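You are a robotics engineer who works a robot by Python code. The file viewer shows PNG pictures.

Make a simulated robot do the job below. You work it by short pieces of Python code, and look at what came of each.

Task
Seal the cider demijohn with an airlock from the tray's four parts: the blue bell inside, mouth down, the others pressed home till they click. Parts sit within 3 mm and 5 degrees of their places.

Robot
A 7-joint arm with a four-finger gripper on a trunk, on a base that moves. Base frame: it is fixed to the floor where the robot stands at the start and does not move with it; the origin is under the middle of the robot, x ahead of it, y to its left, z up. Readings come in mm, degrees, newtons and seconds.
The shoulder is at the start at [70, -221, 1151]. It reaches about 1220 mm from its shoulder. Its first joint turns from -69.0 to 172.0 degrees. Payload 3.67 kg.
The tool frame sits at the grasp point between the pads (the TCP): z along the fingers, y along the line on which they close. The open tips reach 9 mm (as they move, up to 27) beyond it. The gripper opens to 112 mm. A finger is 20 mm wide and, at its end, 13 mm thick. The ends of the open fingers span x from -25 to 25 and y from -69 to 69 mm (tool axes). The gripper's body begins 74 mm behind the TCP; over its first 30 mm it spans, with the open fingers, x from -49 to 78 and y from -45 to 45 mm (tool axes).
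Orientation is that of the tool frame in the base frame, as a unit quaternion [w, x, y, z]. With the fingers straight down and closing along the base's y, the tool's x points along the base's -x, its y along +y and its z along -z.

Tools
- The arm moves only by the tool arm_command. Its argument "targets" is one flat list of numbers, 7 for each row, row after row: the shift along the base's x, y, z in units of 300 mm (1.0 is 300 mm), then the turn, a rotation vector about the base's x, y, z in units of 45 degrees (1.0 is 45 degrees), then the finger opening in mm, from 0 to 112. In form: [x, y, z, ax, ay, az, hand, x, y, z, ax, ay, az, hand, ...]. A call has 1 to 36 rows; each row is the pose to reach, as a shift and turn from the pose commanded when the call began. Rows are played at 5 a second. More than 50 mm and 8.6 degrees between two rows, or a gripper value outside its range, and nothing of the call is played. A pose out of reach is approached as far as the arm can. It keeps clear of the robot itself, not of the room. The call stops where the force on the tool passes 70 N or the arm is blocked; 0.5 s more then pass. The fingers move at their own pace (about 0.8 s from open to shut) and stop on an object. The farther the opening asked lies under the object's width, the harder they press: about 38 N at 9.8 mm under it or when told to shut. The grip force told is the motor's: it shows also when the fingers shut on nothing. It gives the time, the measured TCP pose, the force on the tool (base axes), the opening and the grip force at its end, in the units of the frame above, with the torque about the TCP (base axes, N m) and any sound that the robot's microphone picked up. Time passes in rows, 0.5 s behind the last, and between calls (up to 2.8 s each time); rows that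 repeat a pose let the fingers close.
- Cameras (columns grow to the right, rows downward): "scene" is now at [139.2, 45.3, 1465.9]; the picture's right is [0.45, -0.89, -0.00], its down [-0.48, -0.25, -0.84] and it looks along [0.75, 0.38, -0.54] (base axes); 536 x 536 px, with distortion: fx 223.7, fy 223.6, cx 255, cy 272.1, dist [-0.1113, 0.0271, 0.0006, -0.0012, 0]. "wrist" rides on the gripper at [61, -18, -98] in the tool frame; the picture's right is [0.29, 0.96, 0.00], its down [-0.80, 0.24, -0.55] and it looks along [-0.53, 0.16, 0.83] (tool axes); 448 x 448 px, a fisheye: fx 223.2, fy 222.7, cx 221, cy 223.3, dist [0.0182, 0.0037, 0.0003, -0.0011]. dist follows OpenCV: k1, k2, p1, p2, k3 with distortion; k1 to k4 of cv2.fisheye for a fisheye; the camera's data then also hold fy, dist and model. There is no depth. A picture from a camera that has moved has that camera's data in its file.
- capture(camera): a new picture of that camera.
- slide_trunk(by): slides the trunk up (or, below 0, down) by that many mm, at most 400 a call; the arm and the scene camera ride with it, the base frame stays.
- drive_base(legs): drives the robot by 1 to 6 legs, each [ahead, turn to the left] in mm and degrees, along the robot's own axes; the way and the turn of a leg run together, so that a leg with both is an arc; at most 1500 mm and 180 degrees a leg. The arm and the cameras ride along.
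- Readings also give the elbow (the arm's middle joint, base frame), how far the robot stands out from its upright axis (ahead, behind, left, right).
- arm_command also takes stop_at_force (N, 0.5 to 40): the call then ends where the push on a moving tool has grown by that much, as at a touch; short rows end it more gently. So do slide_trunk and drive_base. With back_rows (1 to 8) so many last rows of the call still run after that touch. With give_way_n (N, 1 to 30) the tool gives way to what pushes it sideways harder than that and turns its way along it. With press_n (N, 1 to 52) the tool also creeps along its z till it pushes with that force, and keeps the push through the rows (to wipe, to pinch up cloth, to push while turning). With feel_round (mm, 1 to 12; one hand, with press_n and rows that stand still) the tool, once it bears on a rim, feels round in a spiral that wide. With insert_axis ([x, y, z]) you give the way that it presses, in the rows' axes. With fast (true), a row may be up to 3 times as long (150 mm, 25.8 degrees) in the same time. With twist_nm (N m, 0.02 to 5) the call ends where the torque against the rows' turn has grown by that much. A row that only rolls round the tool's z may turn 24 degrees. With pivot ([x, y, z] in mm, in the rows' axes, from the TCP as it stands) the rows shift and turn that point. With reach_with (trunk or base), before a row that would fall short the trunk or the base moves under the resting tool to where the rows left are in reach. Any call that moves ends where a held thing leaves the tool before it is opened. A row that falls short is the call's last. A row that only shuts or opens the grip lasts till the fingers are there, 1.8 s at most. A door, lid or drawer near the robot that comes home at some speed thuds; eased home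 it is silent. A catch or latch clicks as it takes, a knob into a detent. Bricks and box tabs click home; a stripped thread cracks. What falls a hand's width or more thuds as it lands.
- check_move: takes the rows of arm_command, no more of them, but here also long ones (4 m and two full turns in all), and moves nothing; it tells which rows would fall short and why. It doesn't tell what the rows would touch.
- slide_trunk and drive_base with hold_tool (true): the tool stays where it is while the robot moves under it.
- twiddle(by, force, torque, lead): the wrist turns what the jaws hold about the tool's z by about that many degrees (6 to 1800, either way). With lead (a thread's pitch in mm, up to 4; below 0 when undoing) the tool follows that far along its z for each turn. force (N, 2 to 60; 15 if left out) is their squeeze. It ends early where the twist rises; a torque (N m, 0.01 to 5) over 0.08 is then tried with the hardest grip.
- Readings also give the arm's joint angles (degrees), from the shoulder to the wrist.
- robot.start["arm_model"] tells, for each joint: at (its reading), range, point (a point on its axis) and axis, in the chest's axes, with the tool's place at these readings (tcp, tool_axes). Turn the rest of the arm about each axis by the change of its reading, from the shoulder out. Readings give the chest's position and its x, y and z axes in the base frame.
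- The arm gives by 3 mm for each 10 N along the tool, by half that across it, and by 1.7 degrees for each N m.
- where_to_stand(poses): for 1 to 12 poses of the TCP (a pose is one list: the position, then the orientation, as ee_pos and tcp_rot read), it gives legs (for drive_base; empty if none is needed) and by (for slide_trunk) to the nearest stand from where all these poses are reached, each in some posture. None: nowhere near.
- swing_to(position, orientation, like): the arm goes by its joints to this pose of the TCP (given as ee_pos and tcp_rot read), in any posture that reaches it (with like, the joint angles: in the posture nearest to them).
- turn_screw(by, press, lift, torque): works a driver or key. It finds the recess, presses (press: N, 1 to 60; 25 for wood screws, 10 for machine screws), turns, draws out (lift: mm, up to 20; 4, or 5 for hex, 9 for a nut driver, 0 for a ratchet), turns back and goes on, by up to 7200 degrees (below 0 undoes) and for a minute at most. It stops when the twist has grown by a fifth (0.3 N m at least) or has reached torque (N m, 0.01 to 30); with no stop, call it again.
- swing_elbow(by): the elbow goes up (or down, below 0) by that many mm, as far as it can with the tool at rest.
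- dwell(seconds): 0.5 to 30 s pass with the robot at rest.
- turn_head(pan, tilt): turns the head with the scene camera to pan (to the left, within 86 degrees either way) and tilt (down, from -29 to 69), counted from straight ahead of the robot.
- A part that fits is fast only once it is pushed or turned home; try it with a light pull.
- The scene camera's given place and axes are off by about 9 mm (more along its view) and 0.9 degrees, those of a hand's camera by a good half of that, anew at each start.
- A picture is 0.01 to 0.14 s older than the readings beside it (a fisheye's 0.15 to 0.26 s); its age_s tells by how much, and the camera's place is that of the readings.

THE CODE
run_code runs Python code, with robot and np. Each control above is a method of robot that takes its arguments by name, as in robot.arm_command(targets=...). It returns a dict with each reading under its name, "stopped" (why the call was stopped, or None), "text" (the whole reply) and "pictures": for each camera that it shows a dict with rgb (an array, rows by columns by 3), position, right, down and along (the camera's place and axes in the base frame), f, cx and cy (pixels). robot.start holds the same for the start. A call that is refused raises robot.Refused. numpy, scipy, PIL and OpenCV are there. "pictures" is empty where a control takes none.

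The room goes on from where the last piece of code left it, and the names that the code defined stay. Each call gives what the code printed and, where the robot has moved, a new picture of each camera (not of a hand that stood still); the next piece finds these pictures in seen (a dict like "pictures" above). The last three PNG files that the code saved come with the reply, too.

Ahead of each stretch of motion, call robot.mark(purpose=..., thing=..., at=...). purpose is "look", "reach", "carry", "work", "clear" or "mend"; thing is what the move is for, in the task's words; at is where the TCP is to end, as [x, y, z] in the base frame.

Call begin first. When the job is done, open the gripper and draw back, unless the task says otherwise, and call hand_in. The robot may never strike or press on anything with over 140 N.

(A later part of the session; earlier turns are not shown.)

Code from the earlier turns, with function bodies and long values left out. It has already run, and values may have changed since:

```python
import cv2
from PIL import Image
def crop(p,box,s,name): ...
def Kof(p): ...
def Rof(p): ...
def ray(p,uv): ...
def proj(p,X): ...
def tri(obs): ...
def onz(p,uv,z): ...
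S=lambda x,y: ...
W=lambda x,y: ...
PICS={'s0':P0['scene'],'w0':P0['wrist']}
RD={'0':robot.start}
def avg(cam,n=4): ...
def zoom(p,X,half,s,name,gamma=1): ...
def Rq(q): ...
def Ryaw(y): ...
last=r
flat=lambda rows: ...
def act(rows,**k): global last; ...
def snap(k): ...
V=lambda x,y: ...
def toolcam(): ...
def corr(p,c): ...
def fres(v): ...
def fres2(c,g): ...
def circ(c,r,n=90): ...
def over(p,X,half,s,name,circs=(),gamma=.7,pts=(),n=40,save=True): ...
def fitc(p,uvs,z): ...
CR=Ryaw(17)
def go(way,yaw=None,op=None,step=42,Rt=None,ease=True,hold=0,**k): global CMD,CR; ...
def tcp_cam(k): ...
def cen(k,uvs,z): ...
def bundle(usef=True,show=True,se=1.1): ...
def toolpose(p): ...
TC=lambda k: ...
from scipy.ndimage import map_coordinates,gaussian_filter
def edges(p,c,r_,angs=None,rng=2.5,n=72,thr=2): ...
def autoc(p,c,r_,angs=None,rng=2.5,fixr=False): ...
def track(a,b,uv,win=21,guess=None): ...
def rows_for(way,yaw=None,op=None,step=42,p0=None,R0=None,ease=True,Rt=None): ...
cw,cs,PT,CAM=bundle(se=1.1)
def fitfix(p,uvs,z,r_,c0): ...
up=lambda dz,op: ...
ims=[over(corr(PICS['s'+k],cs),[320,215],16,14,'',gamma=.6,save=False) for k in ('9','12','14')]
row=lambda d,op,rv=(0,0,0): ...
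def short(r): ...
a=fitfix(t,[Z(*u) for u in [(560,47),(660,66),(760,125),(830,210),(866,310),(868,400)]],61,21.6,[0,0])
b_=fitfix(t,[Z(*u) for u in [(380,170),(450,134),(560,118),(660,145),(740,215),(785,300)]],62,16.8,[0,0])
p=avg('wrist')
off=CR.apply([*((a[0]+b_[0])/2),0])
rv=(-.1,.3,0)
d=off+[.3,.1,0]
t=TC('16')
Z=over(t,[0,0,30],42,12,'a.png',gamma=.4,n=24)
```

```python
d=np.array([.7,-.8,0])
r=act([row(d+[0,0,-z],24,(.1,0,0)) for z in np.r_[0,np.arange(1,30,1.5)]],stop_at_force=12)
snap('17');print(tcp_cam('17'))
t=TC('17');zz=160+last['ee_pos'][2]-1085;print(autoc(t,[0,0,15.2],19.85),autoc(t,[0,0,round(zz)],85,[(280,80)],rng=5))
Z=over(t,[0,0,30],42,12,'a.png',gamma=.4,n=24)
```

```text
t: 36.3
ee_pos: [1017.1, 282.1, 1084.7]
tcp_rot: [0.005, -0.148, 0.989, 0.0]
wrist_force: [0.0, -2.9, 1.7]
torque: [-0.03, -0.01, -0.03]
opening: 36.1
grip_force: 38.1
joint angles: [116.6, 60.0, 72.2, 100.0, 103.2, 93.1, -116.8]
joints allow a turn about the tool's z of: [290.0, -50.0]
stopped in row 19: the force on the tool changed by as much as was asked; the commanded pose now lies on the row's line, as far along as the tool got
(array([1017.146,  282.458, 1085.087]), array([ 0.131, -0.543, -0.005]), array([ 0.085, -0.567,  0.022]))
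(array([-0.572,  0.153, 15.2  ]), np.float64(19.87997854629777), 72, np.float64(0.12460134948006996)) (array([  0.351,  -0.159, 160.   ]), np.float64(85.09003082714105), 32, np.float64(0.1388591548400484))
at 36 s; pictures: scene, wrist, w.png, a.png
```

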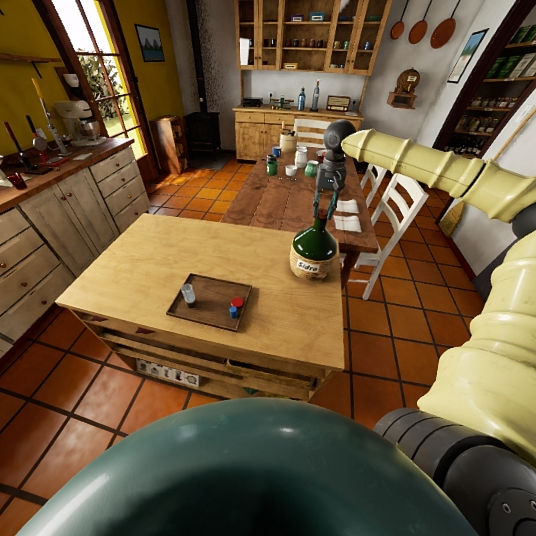

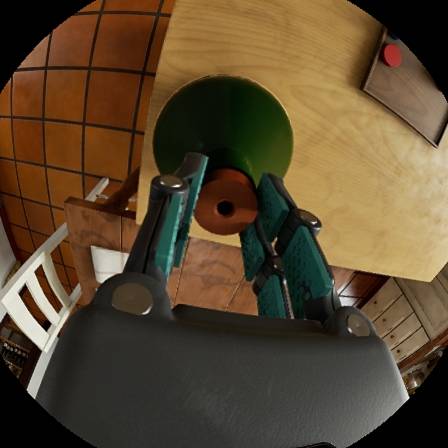

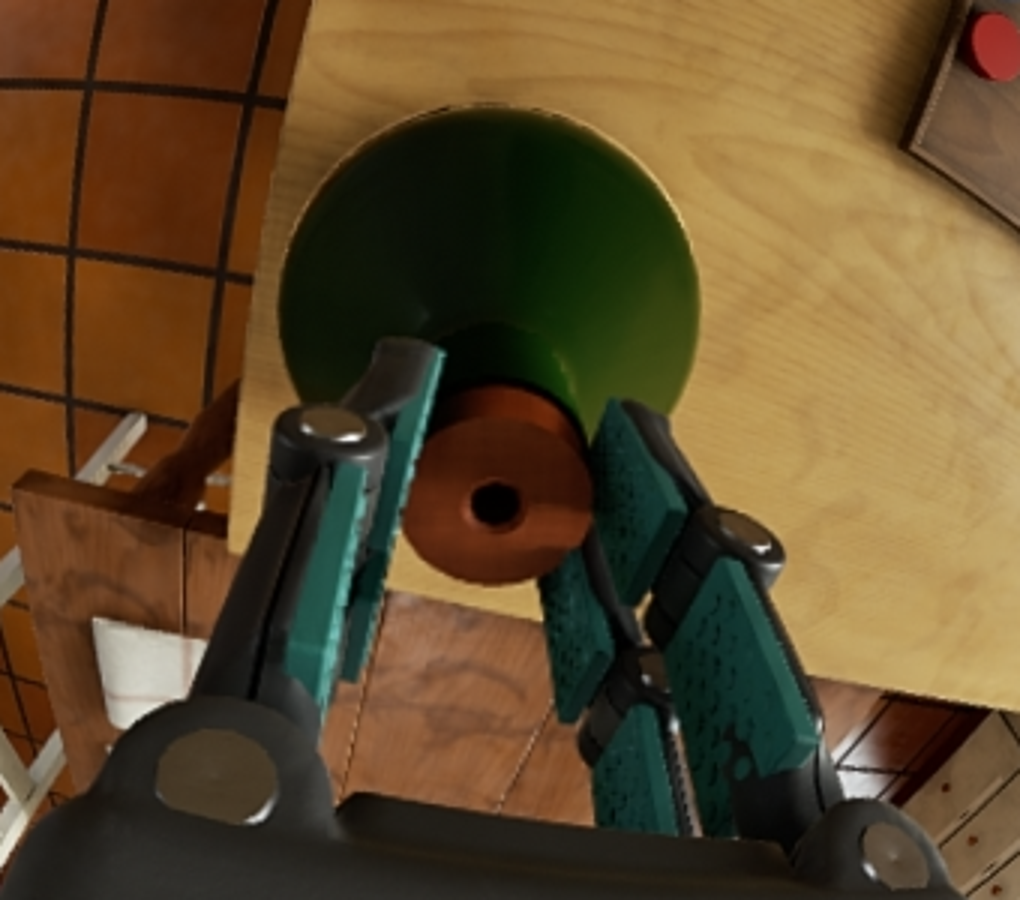

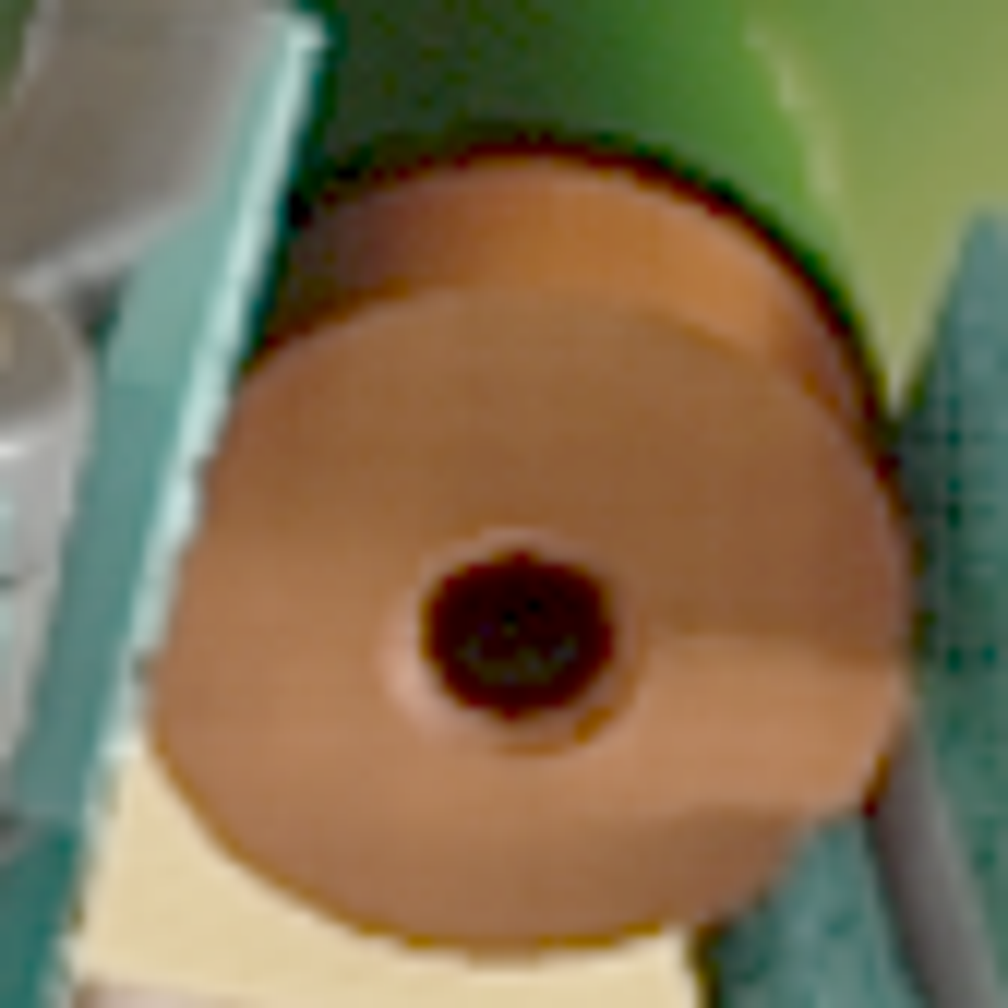

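```python
robot.mark(purpose='work',thing='bung',at=[1017.2,282,1084.7])
d=np.array([0,-.6,0])
r=act([row(d+[0,0,-z],24) for z in (2,5,8,11,13,14,14,14)])
snap('18');t=TC('18');print(autoc(t,[0,0,15.2],19.85),autoc(t,[0,0,160],85,[(280,80)],rng=5))
```

```text
t: 37.9
ee_pos: [1016.9, 281.9, 1084.5]
tcp_rot: [0.007, -0.148, 0.989, 0.003]
wrist_force: [3.4, -1.6, 29.8]
mean force: [4.19, -2.19, 29.94]
torque: [0.1, -0.15, -0.03]
opening: 36.1
grip_force: 38.3
joint angles: [116.5, 60.1, 72.2, 99.9, 103.1, 92.6, -116.9]
joints allow a turn about the tool's z of: [290.0, -50.0]
(array([-0.566,  0.125, 15.2  ]), np.float64(19.892404297449215), 70, np.float64(0.13314114091666696)) (array([  1.012,  -0.933, 160.   ]), np.float64(85.14299779810376), 30, np.float64(0.13588610436507054))
at 38 s; pictures: scene, wrist, w.png
```

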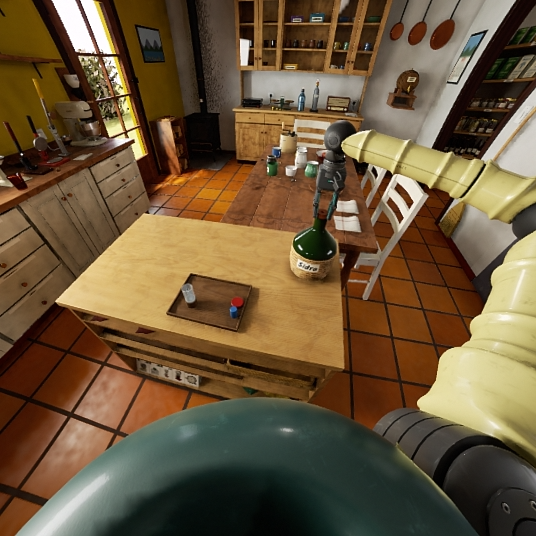

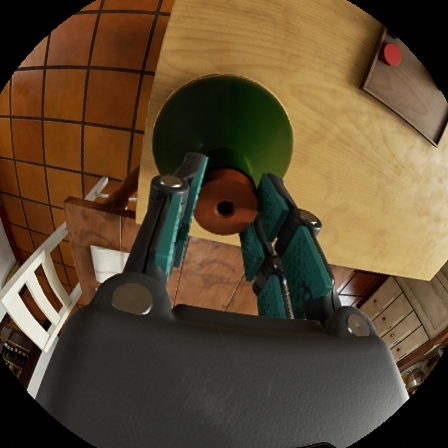

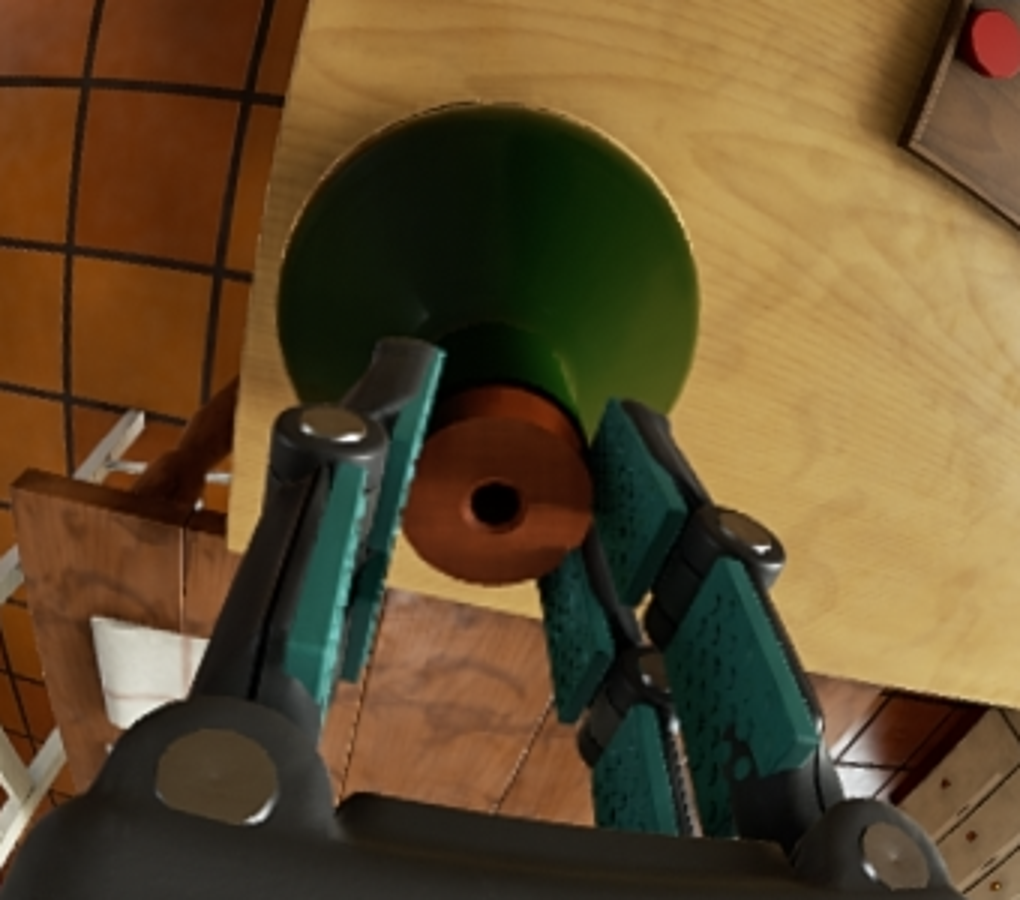

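```python
r=act([row([0,0,z],24) for z in (3,7,10,12.5,14,14,14,14)])
snap('19');t=TC('19');print(tcp_cam('19'));print(autoc(t,[0,0,15.2],19.85),autoc(t,[0,0,160],85,[(280,80)],rng=5))
```

```text
t: 39.6
ee_pos: [1017.4, 282.1, 1084.8]
tcp_rot: [0.001, -0.147, 0.989, -0.001]
wrist_force: [-1.9, 0.4, 0.3]
mean force: [-1.1, 0.1, 0.68]
torque: [0.06, 0.05, -0.02]
opening: 36.1
grip_force: 37.7
joint angles: [116.7, 59.8, 72.0, 99.6, 103.8, 93.3, -117.0]
joints allow a turn about the tool's z of: [290.0, -50.0]
(array([1015.574,  282.336, 1085.506]), array([-0.099,  0.036, -0.035]), array([-0.096, -0.13 , -0.091]))
(array([-0.546,  0.141, 15.2  ]), np.float64(19.91106322522958), 70, np.float64(0.1592929860426544)) (array([ -0.49,  -0.08, 160.  ]), np.float64(84.758605649222), 33, np.float64(0.20049828214799703))
at 40 s; pictures: scene, wrist, w.png
```

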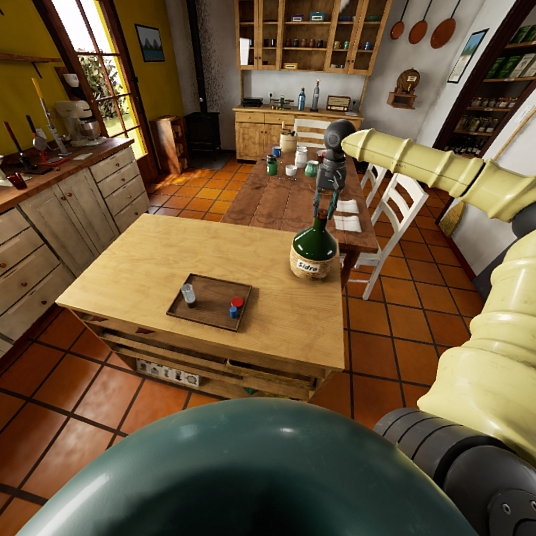

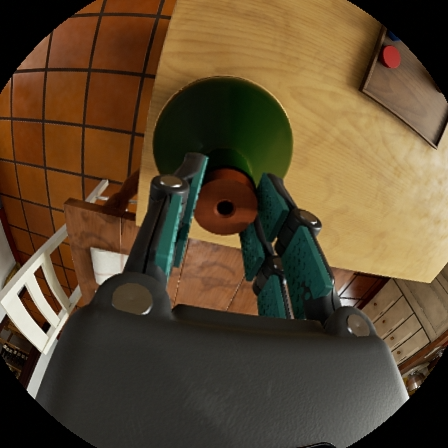

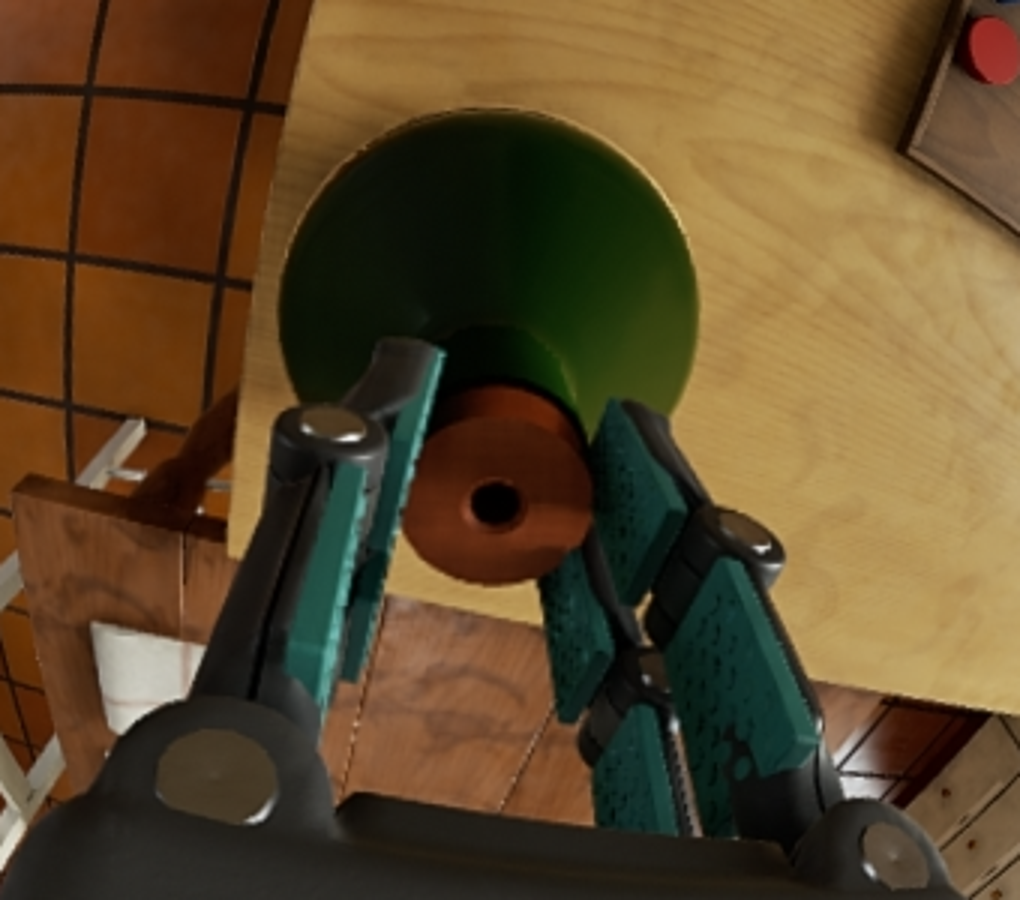

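```python
r=act([row([-.3,0,z],24) for z in (1,2,2,2,2)])
snap('20');t=TC('20');print(tcp_cam('20'));print(autoc(t,[0,0,15.2],19.85),autoc(t,[0,0,160],85,[(280,80)],rng=5))
ims=[over(TC(k),[226,165],32,7,'',gamma=.4,save=False) for k in ('12','13','17','18','19','20')]
Image.fromarray(np.vstack([np.hstack(ims[:3]),np.hstack(ims[3:])])).save('a.png')
```

```text
t: 41.3
ee_pos: [1016.9, 282.8, 1085.6]
tcp_rot: [0.002, -0.147, 0.989, -0.001]
wrist_force: [1.5, 0.4, -1.6]
mean force: [0.97, -0.02, -1.25]
torque: [0.0, -0.07, -0.02]
opening: 36.1
grip_force: 38.1
joint angles: [116.9, 59.8, 72.0, 99.8, 103.6, 93.3, -116.8]
joints allow a turn about the tool's z of: [290.0, -50.0]
(array([1016.232,  282.155, 1085.781]), array([-0.19 , -0.105, -0.062]), array([-0.079, -0.244, -0.091]))
(array([-0.536,  0.114, 15.2  ]), np.float64(19.91608856494093), 70, np.float64(0.12703990930810605)) (array([ -0.853,   0.101, 160.   ]), np.float64(84.8186785945971), 30, np.float64(0.13686843915202473))
at 41 s; pictures: scene, wrist, w.png, a.png
```

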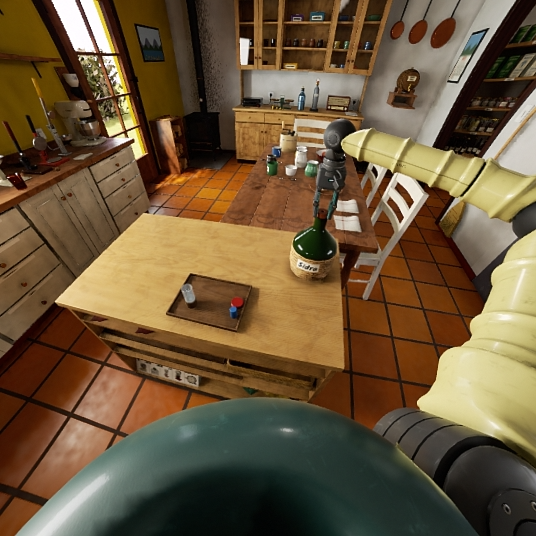

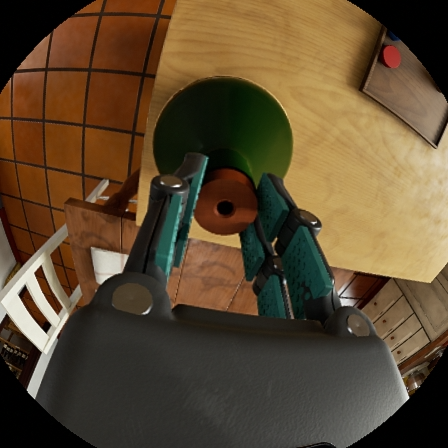

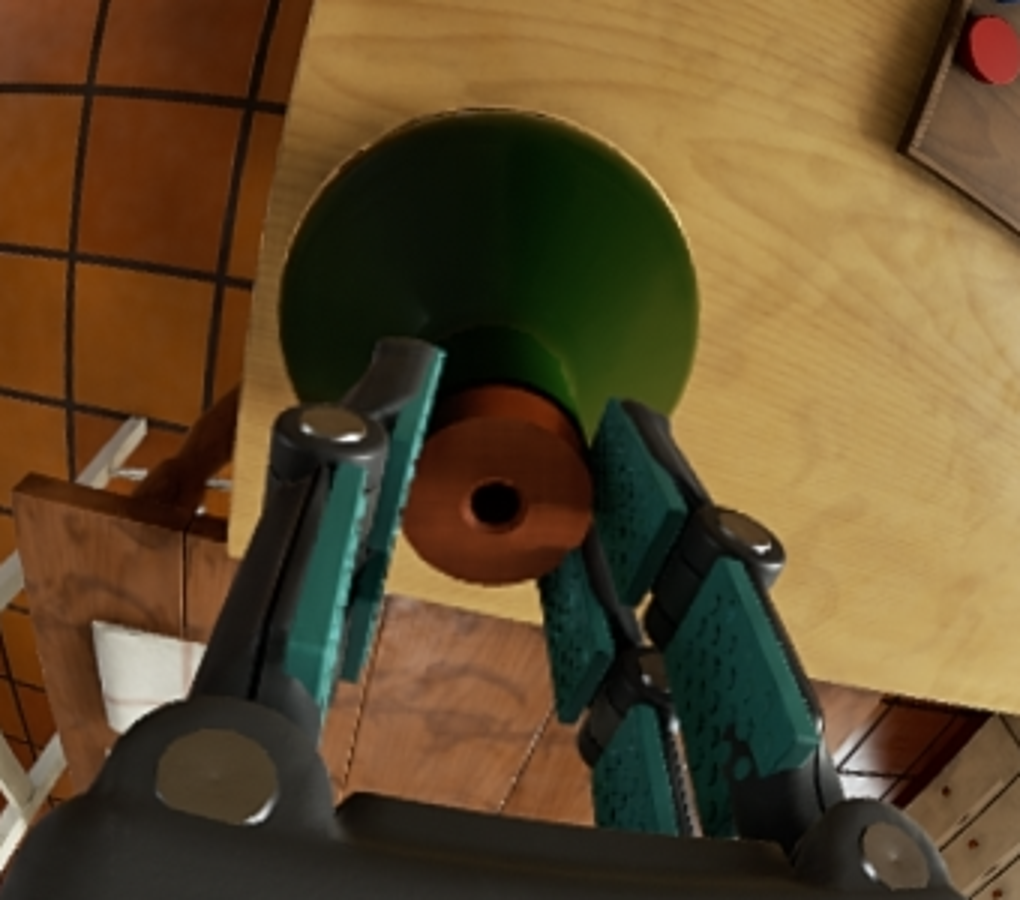

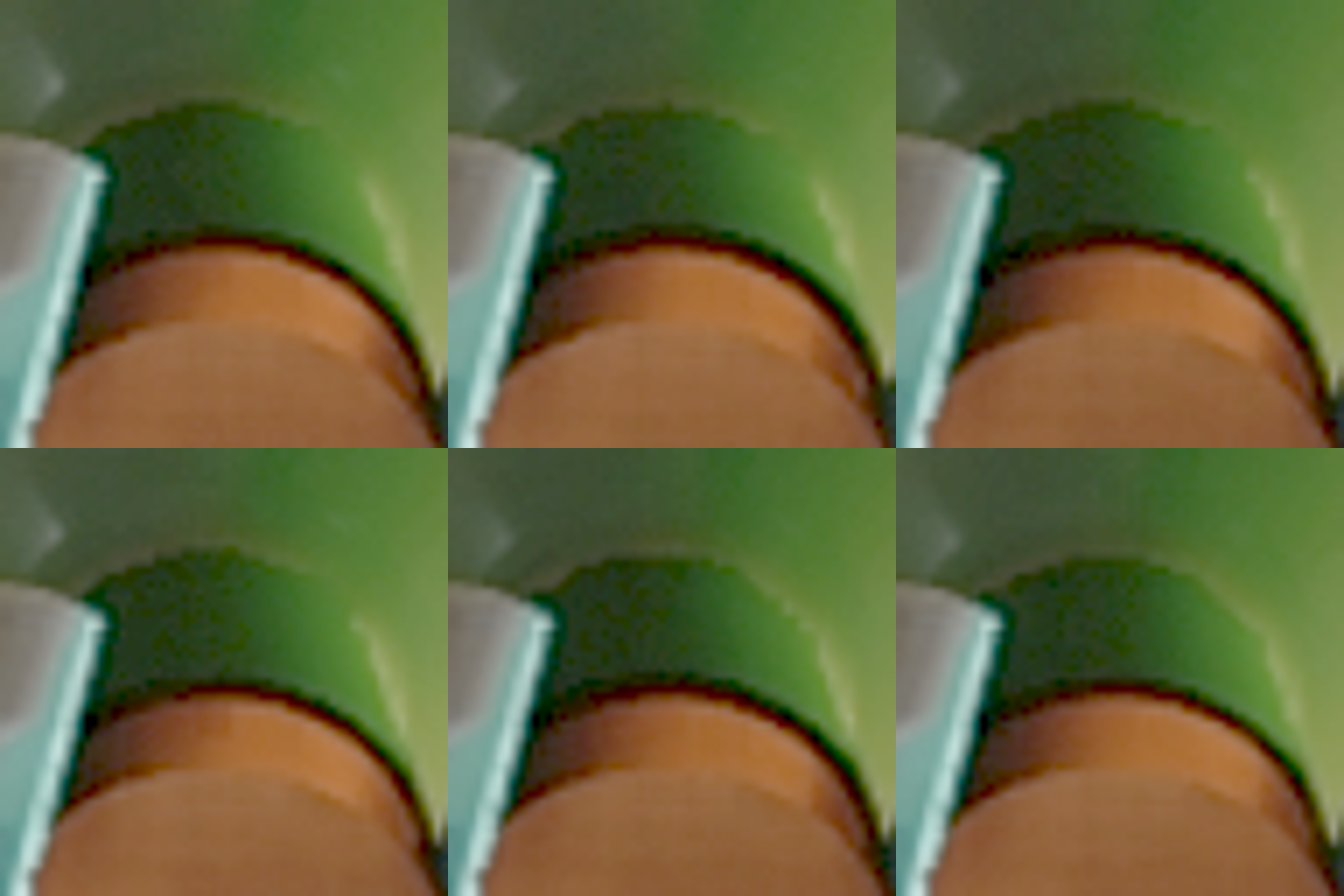

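```python
r=act([row([.15,0,z],24) for z in (1,2,2,2)])
snap('21');t=TC('21');print(tcp_cam('21'));print(autoc(t,[0,0,15.2],19.85),autoc(t,[0,0,160],85,[(280,80)],rng=5))
ims=[over(TC(k),[226,165],32,7,'',gamma=.4,save=False) for k in ('19','20','21')]
Image.fromarray(np.hstack(ims[:3])).save('a.png')
```

```text
t: 42.2
ee_pos: [1017.1, 282.8, 1087.2]
tcp_rot: [0.002, -0.148, 0.989, -0.002]
wrist_force: [1.7, 0.1, -2.2]
mean force: [1.42, 0.05, -1.49]
torque: [0.0, -0.1, -0.01]
opening: 36.1
grip_force: 37.6
joint angles: [117.0, 59.8, 72.0, 99.8, 103.7, 93.4, -116.8]
joints allow a turn about the tool's z of: [290.0, -50.0]
(array([1015.826,  282.808, 1086.951]), array([-0.152, -0.155, -0.077]), array([-0.193, -0.261,  0.022]))
(array([-0.543,  0.126, 15.2  ]), np.float64(19.90920587641887), 70, np.float64(0.13793227310986822)) (array([ -0.028,  -0.201, 160.   ]), np.float64(84.26469471883783), 32, np.float64(0.23739260033491405))
at 42 s; pictures: scene, wrist, w.png, a.png
```

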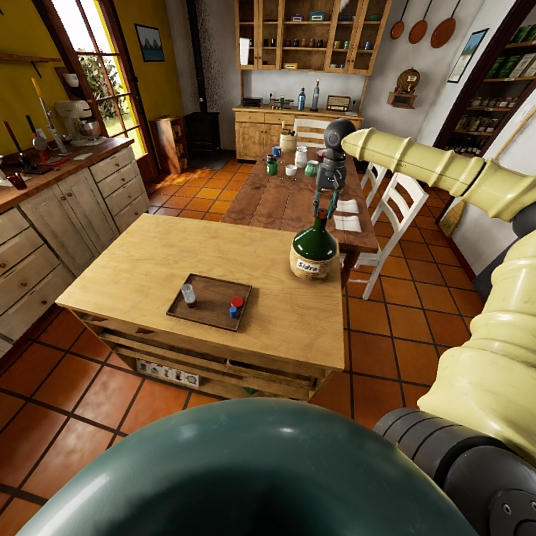

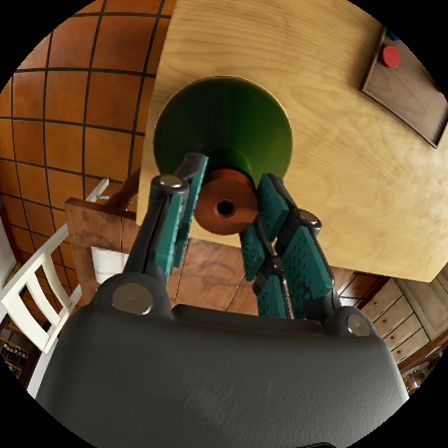

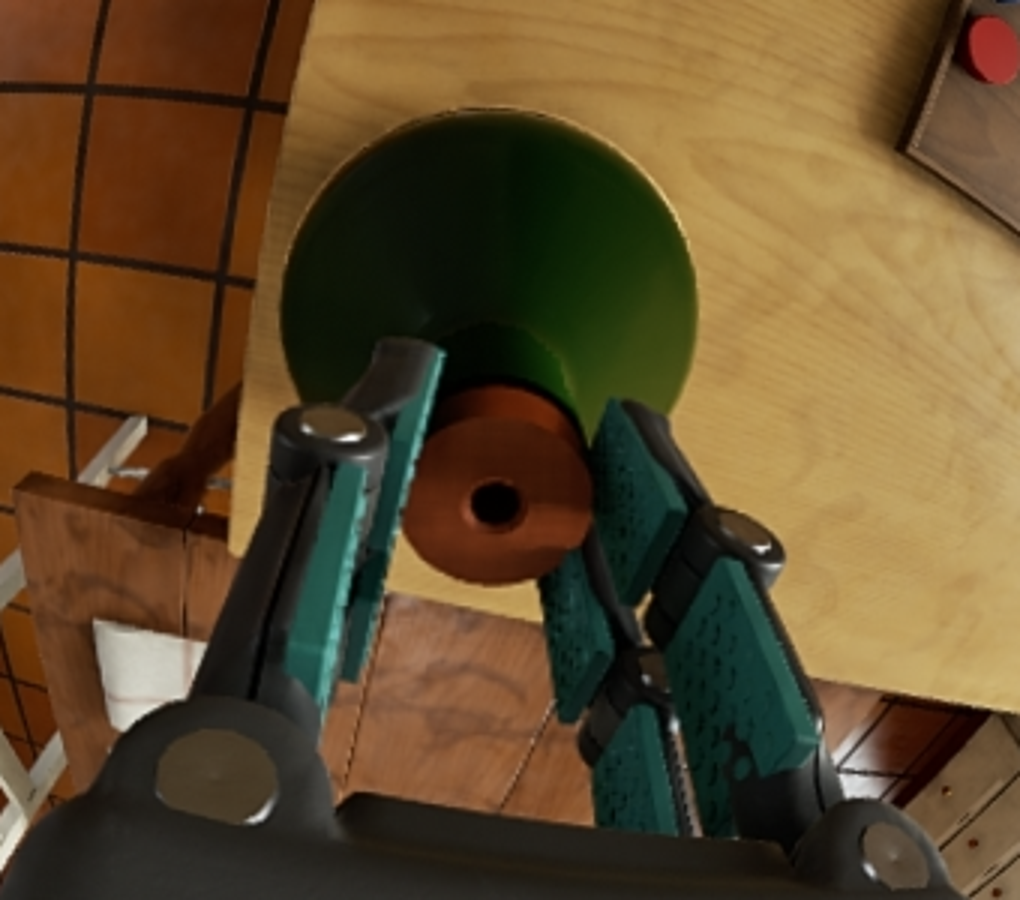

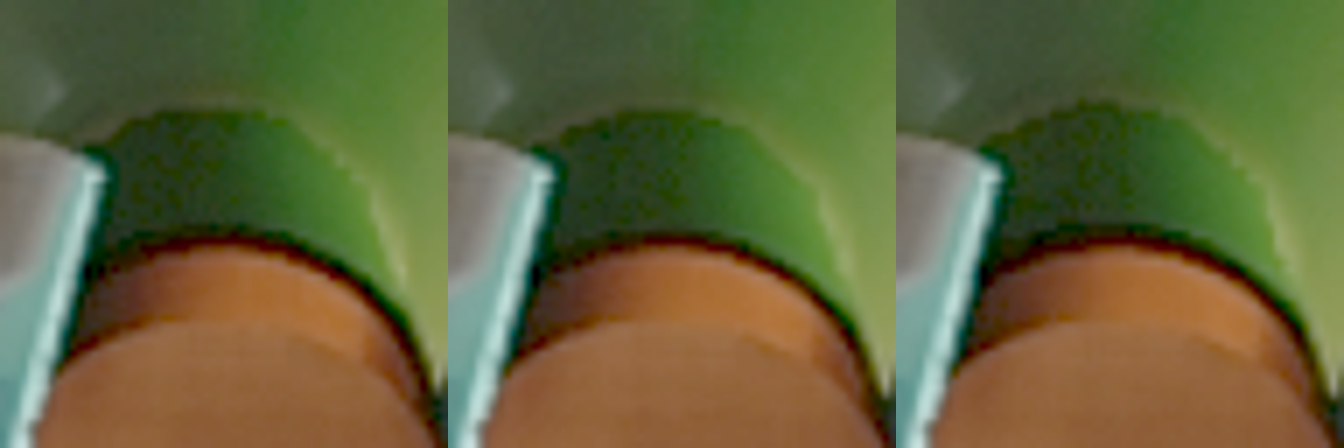

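```python
def cent(img,u0,rad,ch=None):
    g=img.astype(float).mean(2) if ch is None else img[...,ch].astype(float)
    big=cv2.resize(g[190:240,295:345],None,fx=10,fy=10,interpolation=cv2.INTER_CUBIC);big=gaussian_filter(big,4)
    yy,xx=np.mgrid[:500,:500];U=295+(xx+.5)/10-.5;Vv=190+(yy+.5)/10-.5
    m=(U-u0[0])**2+(Vv-u0[1])**2<rad**2;i=np.argmin(np.where(m,big,1e9));return np.array([U.ravel()[i],Vv.ravel()[i]])
def zon(s,u):
    d=ray(s,u);ax=np.array([1017,282.3])-s['position'][:2];return s['position'][2]+d[2]*np.linalg.norm(ax)/np.linalg.norm(d[:2])
for k in ('8','9','10','12','13','14','15','16','17','19','20','21'):
    s=corr(PICS['s'+k],cs);z=(RD[k]['ee_pos'][2]+tcp_cam(k)[0][2])/2
    u=cent(s['rgb'],proj(s,[1017,282.3,z-17.5]),1.6);print(k,round(z,1),u,round(z-zon(s,u),1),round(z-zon(corr(PICS['s7'],cs),u),1))
ims=[]
for k in ('3','7','8','16','17','19'):
    s=corr(PICS['s'+k],cs);s0=dict(corr(PICS['s7'],cs),rgb=s['rgb'])
    ims.append(over(s0,[320,213],13,20,'',[(PT['neck'],21.6)],gamma=.6,save=False,n=16,pts=[PT['neck']]))
Image.fromarray(np.vstack([np.hstack(ims[:3]),np.hstack(ims[3:])])).save('a.png')
print(zon(s0,proj(s0,PT['neck'])))
ims=[over(TC(k),[226,190],40,8,'',[([0,0,27],20),([0,0,33],20)] if i>1 else [],gamma=.7,save=False,n=24) for i,k in enumerate(('7','18','7','18'))]
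Image.fromarray(np.vstack([np.hstack(ims[:2]),np.hstack(ims[2:])])).save('b.png')
```

```text
8 1122.4 [324.35 201.65] 18.6 18.7
9 1105.0 [323.45 206.35] 18.6 18.7
10 1085.1 [321.45 211.05] 17.4 17.3
12 1085.2 [321.35 211.05] 17.4 17.5
13 1087.0 [322.55 210.75] 17.2 17.3
14 1090.2 [322.35 209.85] 17.1 17.3
15 1113.3 [324.45 203.45] 15.7 15.9
16 1103.8 [322.65 206.15] 17.2 17.3
17 1084.9 [321.55 211.15] 17.3 17.4
19 1085.2 [321.45 211.05] 17.2 17.4
20 1085.7 [322.15 211.05] 17.3 17.4
21 1087.1 [322.25 210.65] 17.2 17.2
1052.0330442391191
at 42 s; pictures: a.png, b.png
```

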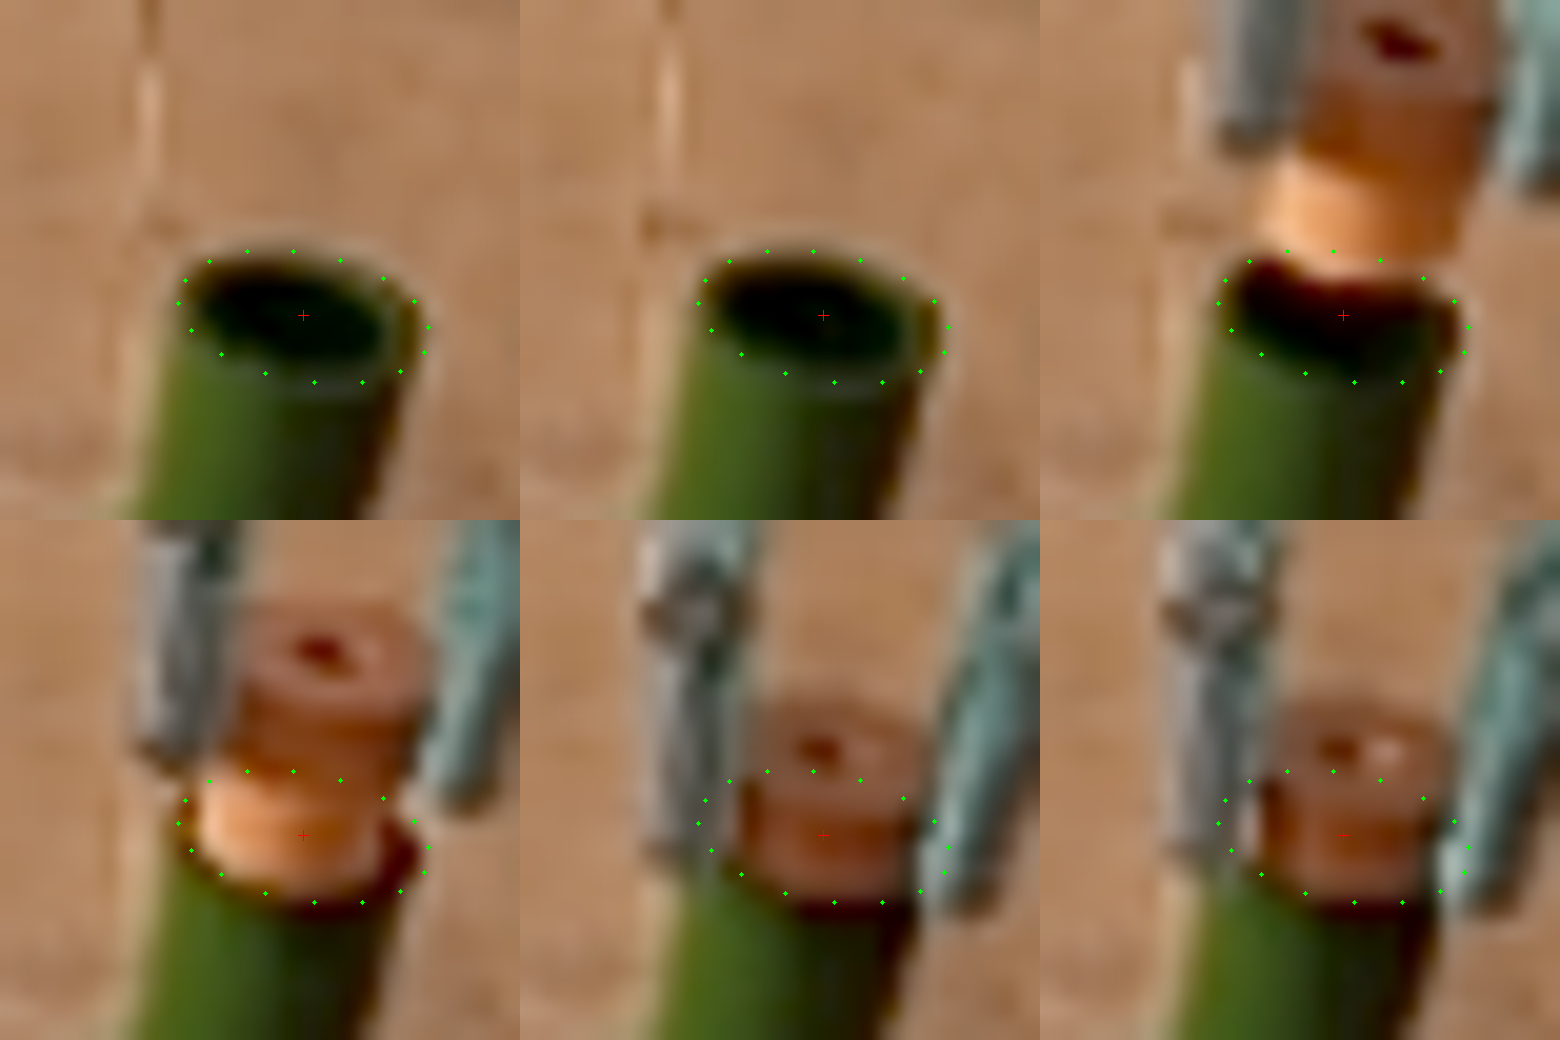

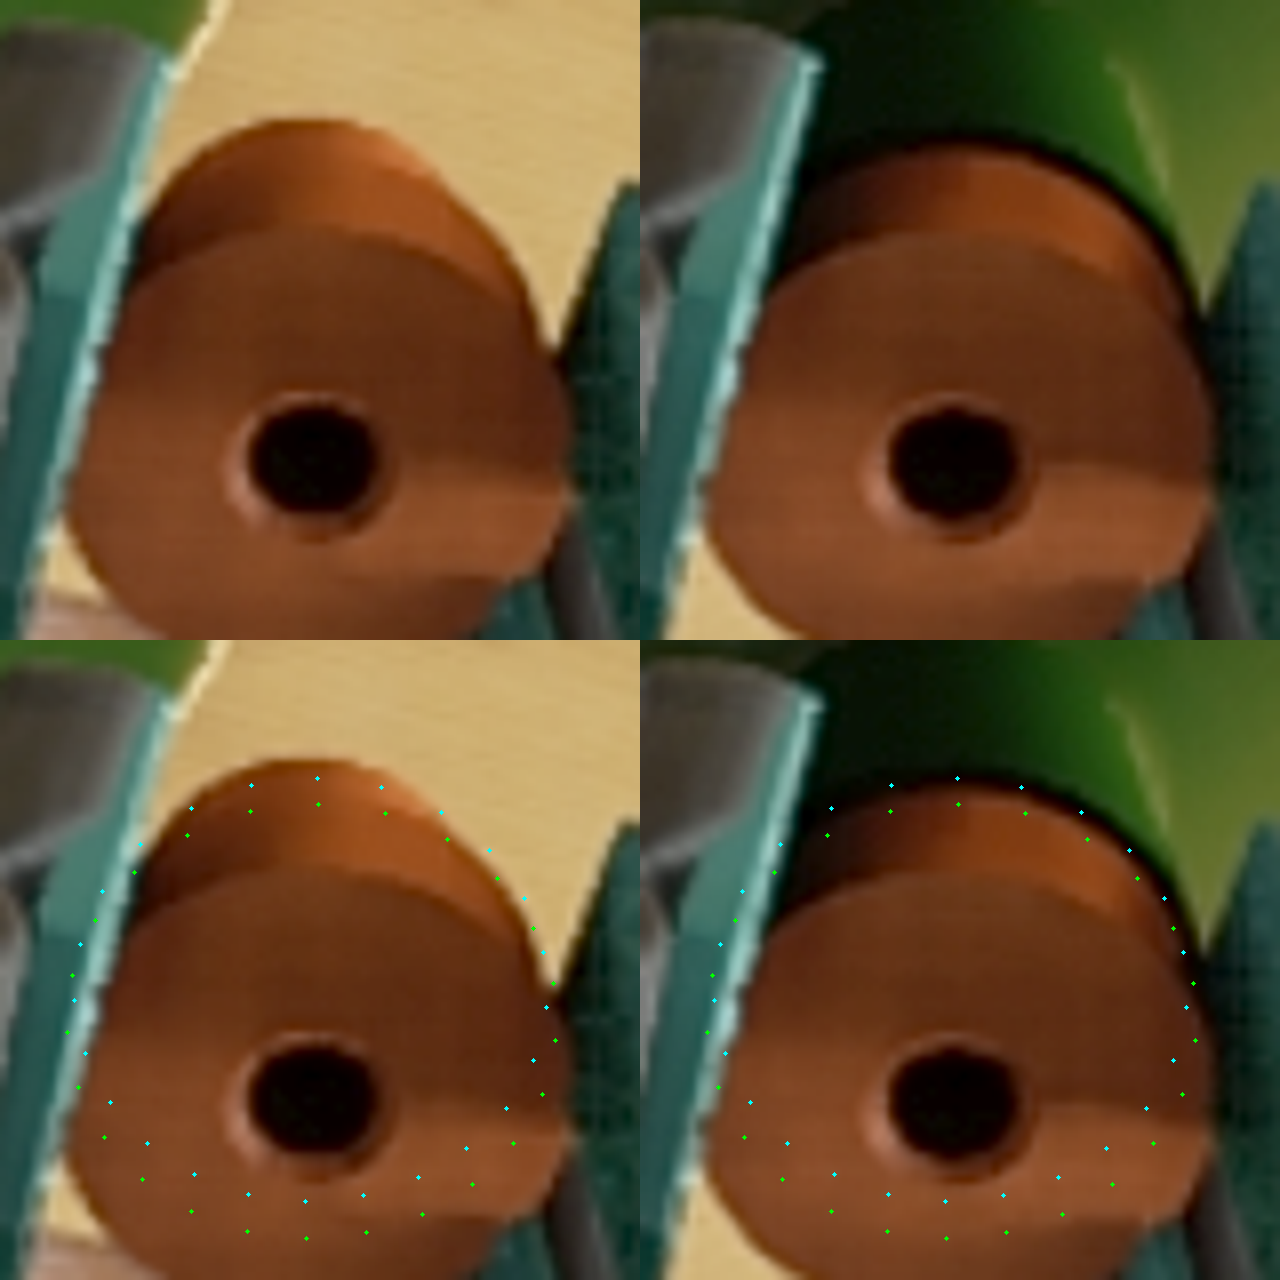

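```python
for k in ('7','8','15'):
    t=TC(k);print(k,autoc(t,[0,0,15.2],19.85)[:2],autoc(t,[0,0,54],15.5,[(-55,35)],fixr=True)[:2])
for k in ('10','11','12','13','14','17','18','19','21'):
    t=TC(k);print(k,autoc(t,[0,0,15.2],19.85)[:2],autoc(t,[0,0,31.2],20,[(-45,40)],fixr=True)[:2])
```

```text
7 (array([-0.261,  0.039, 15.2  ]), np.float64(19.79601222400519)) (array([-0.691,  0.087, 54.   ]), np.float64(15.5))
8 (array([-0.239,  0.046, 15.2  ]), np.float64(19.78097094346384)) (array([-0.34 ,  0.155, 54.   ]), np.float64(15.5))
15 (array([-0.537,  0.167, 15.2  ]), np.float64(19.856075314805178)) (array([ 0.035,  0.075, 54.   ]), np.float64(15.5))
10 (array([-0.274,  0.063, 15.2  ]), np.float64(19.704465384081573)) (array([-0.336,  0.017, 31.2  ]), np.float64(20.0))
11 (array([-0.524,  0.135, 15.2  ]), np.float64(19.813052689495052)) (array([-0.356,  0.099, 31.2  ]), np.float64(20.0))
12 (array([-0.558,  0.128, 15.2  ]), np.float64(19.909502364058163)) (array([-0.358,  0.207, 31.2  ]), np.float64(20.0))
13 (array([-0.575,  0.156, 15.2  ]), np.float64(19.899504083900403)) (array([-0.377,  0.251, 31.2  ]), np.float64(20.0))
14 (array([-0.587,  0.178, 15.2  ]), np.float64(19.87826741598686)) (array([-0.357,  0.16 , 31.2  ]), np.float64(20.0))
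17 (array([-0.572,  0.153, 15.2  ]), np.float64(19.87997854629777)) (array([-0.352,  0.167, 31.2  ]), np.float64(20.0))
18 (array([-0.566,  0.125, 15.2  ]), np.float64(19.892404297449215)) (array([-0.383,  0.197, 31.2  ]), np.float64(20.0))
19 (array([-0.546,  0.141, 15.2  ]), np.float64(19.91106322522958)) (array([-0.363,  0.101, 31.2  ]), np.float64(20.0))
21 (array([-0.543,  0.126, 15.2  ]), np.float64(19.90920587641887)) (array([-0.355,  0.105, 31.2  ]), np.float64(20.0))
at 42 s; pictures: none, as the robot has not moved
```

```python
robot.mark(purpose='mend',thing='bung',at=[1016.5,282,1084.7])
rv=np.array([.4,-.8,0]);d=np.array([-.55,-.3,0])
rows=[row(d*f_+[0,0,z],24,rv*f_) for z,f_ in ((5,.5),(15,1),(25,1),(30,1),(27,1),(23,1))]
r=act(rows)
r=act([row([0,0,-z],24) for z in np.r_[np.arange(1.5,22,1.5),np.arange(22,36,1)]],stop_at_force=9)
snap('22');print(tcp_cam('22'))
t=TC('22');zz=160+last['ee_pos'][2]-1085;print(autoc(t,[0,0,15.2],19.85),autoc(t,[0,0,round(zz)],85,[(280,80)],rng=5))
```

```text
t: 43.9
ee_pos: [1016.5, 282.8, 1109.0]
tcp_rot: [0.009, -0.147, 0.989, 0.003]
wrist_force: [-1.1, -1.0, 0.0]
torque: [0.0, -0.03, -0.02]
opening: 36.1
grip_force: 37.9
joint angles: [118.6, 59.7, 72.4, 99.7, 104.2, 94.4, -116.7]
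joints allow a turn about the tool's z of: [290.0, -50.0]
t: 48.9
ee_pos: [1016.7, 281.2, 1084.3]
tcp_rot: [0.01, -0.147, 0.989, 0.003]
wrist_force: [1.6, 1.1, -0.5]
torque: [0.04, -0.04, -0.01]
opening: 36.1
grip_force: 37.8
joint angles: [117.4, 60.2, 71.4, 100.6, 103.0, 92.3, -116.5]
joints allow a turn about the tool's z of: [290.0, -50.0]
stopped in row 23: the force on the tool changed by as much as was asked; the commanded pose now lies on the row's line, as far along as the tool got
(array([1016.123,  281.371, 1084.808]), array([ 0.447, -0.99 , -0.033]), array([ 0.509, -1.083, -0.091]))
(array([-0.509,  0.11 , 15.2  ]), np.float64(19.913546457167946), 69, np.float64(0.1352000901584578)) (array([  1.354,  -0.364, 159.   ]), np.float64(84.8644674010973), 29, np.float64(0.12774251345162213))
at 49 s; pictures: scene, wrist, w.png
```

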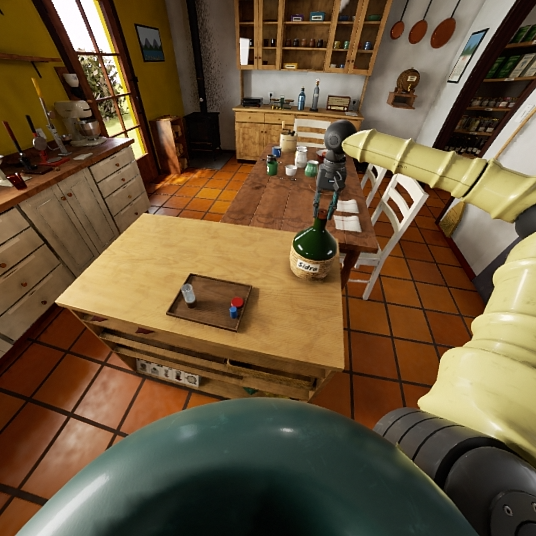

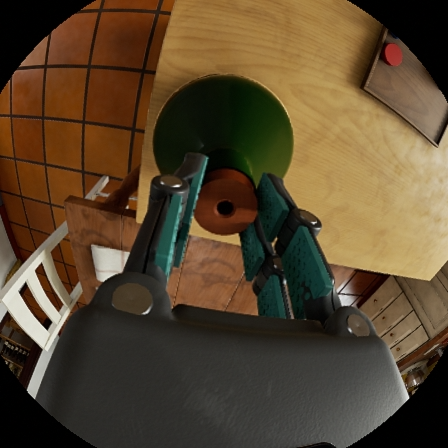

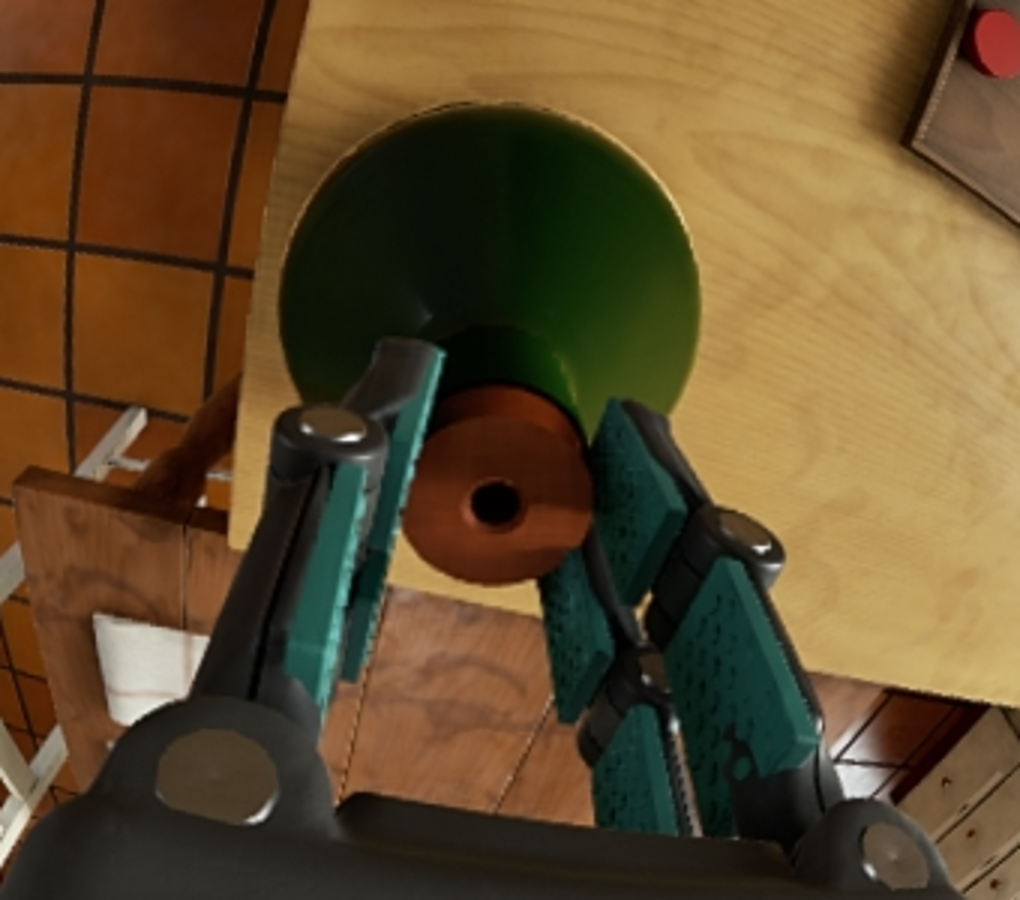

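```python
robot.mark(purpose='work',thing='bung',at=[1016.7,281.5,1084.7])
r=act([row([.2,.15,z],24) for z in (1,2,2,2)])
snap('23');t=TC('23');print(tcp_cam('23'));print(autoc(t,[0,0,159],85,[(280,80)],rng=5))
```

```text
t: 49.8
ee_pos: [1017.1, 280.7, 1085.8]
tcp_rot: [0.01, -0.147, 0.989, 0.003]
wrist_force: [1.5, 0.2, -0.1]
mean force: [1.57, 0.44, -1.68]
torque: [0.02, -0.08, 0.01]
opening: 36.1
grip_force: 37.5
joint angles: [117.5, 60.2, 71.4, 100.6, 103.0, 92.4, -116.6]
joints allow a turn about the tool's z of: [290.0, -50.0]
(array([1016.581,  281.835, 1085.664]), array([ 0.503, -1.011, -0.067]), array([ 0.509, -1.083, -0.091]))
(array([  1.667,  -0.143, 159.   ]), np.float64(84.54306481635729), 31, np.float64(0.13191600073899679))
at 50 s; pictures: scene, wrist, w.png
```

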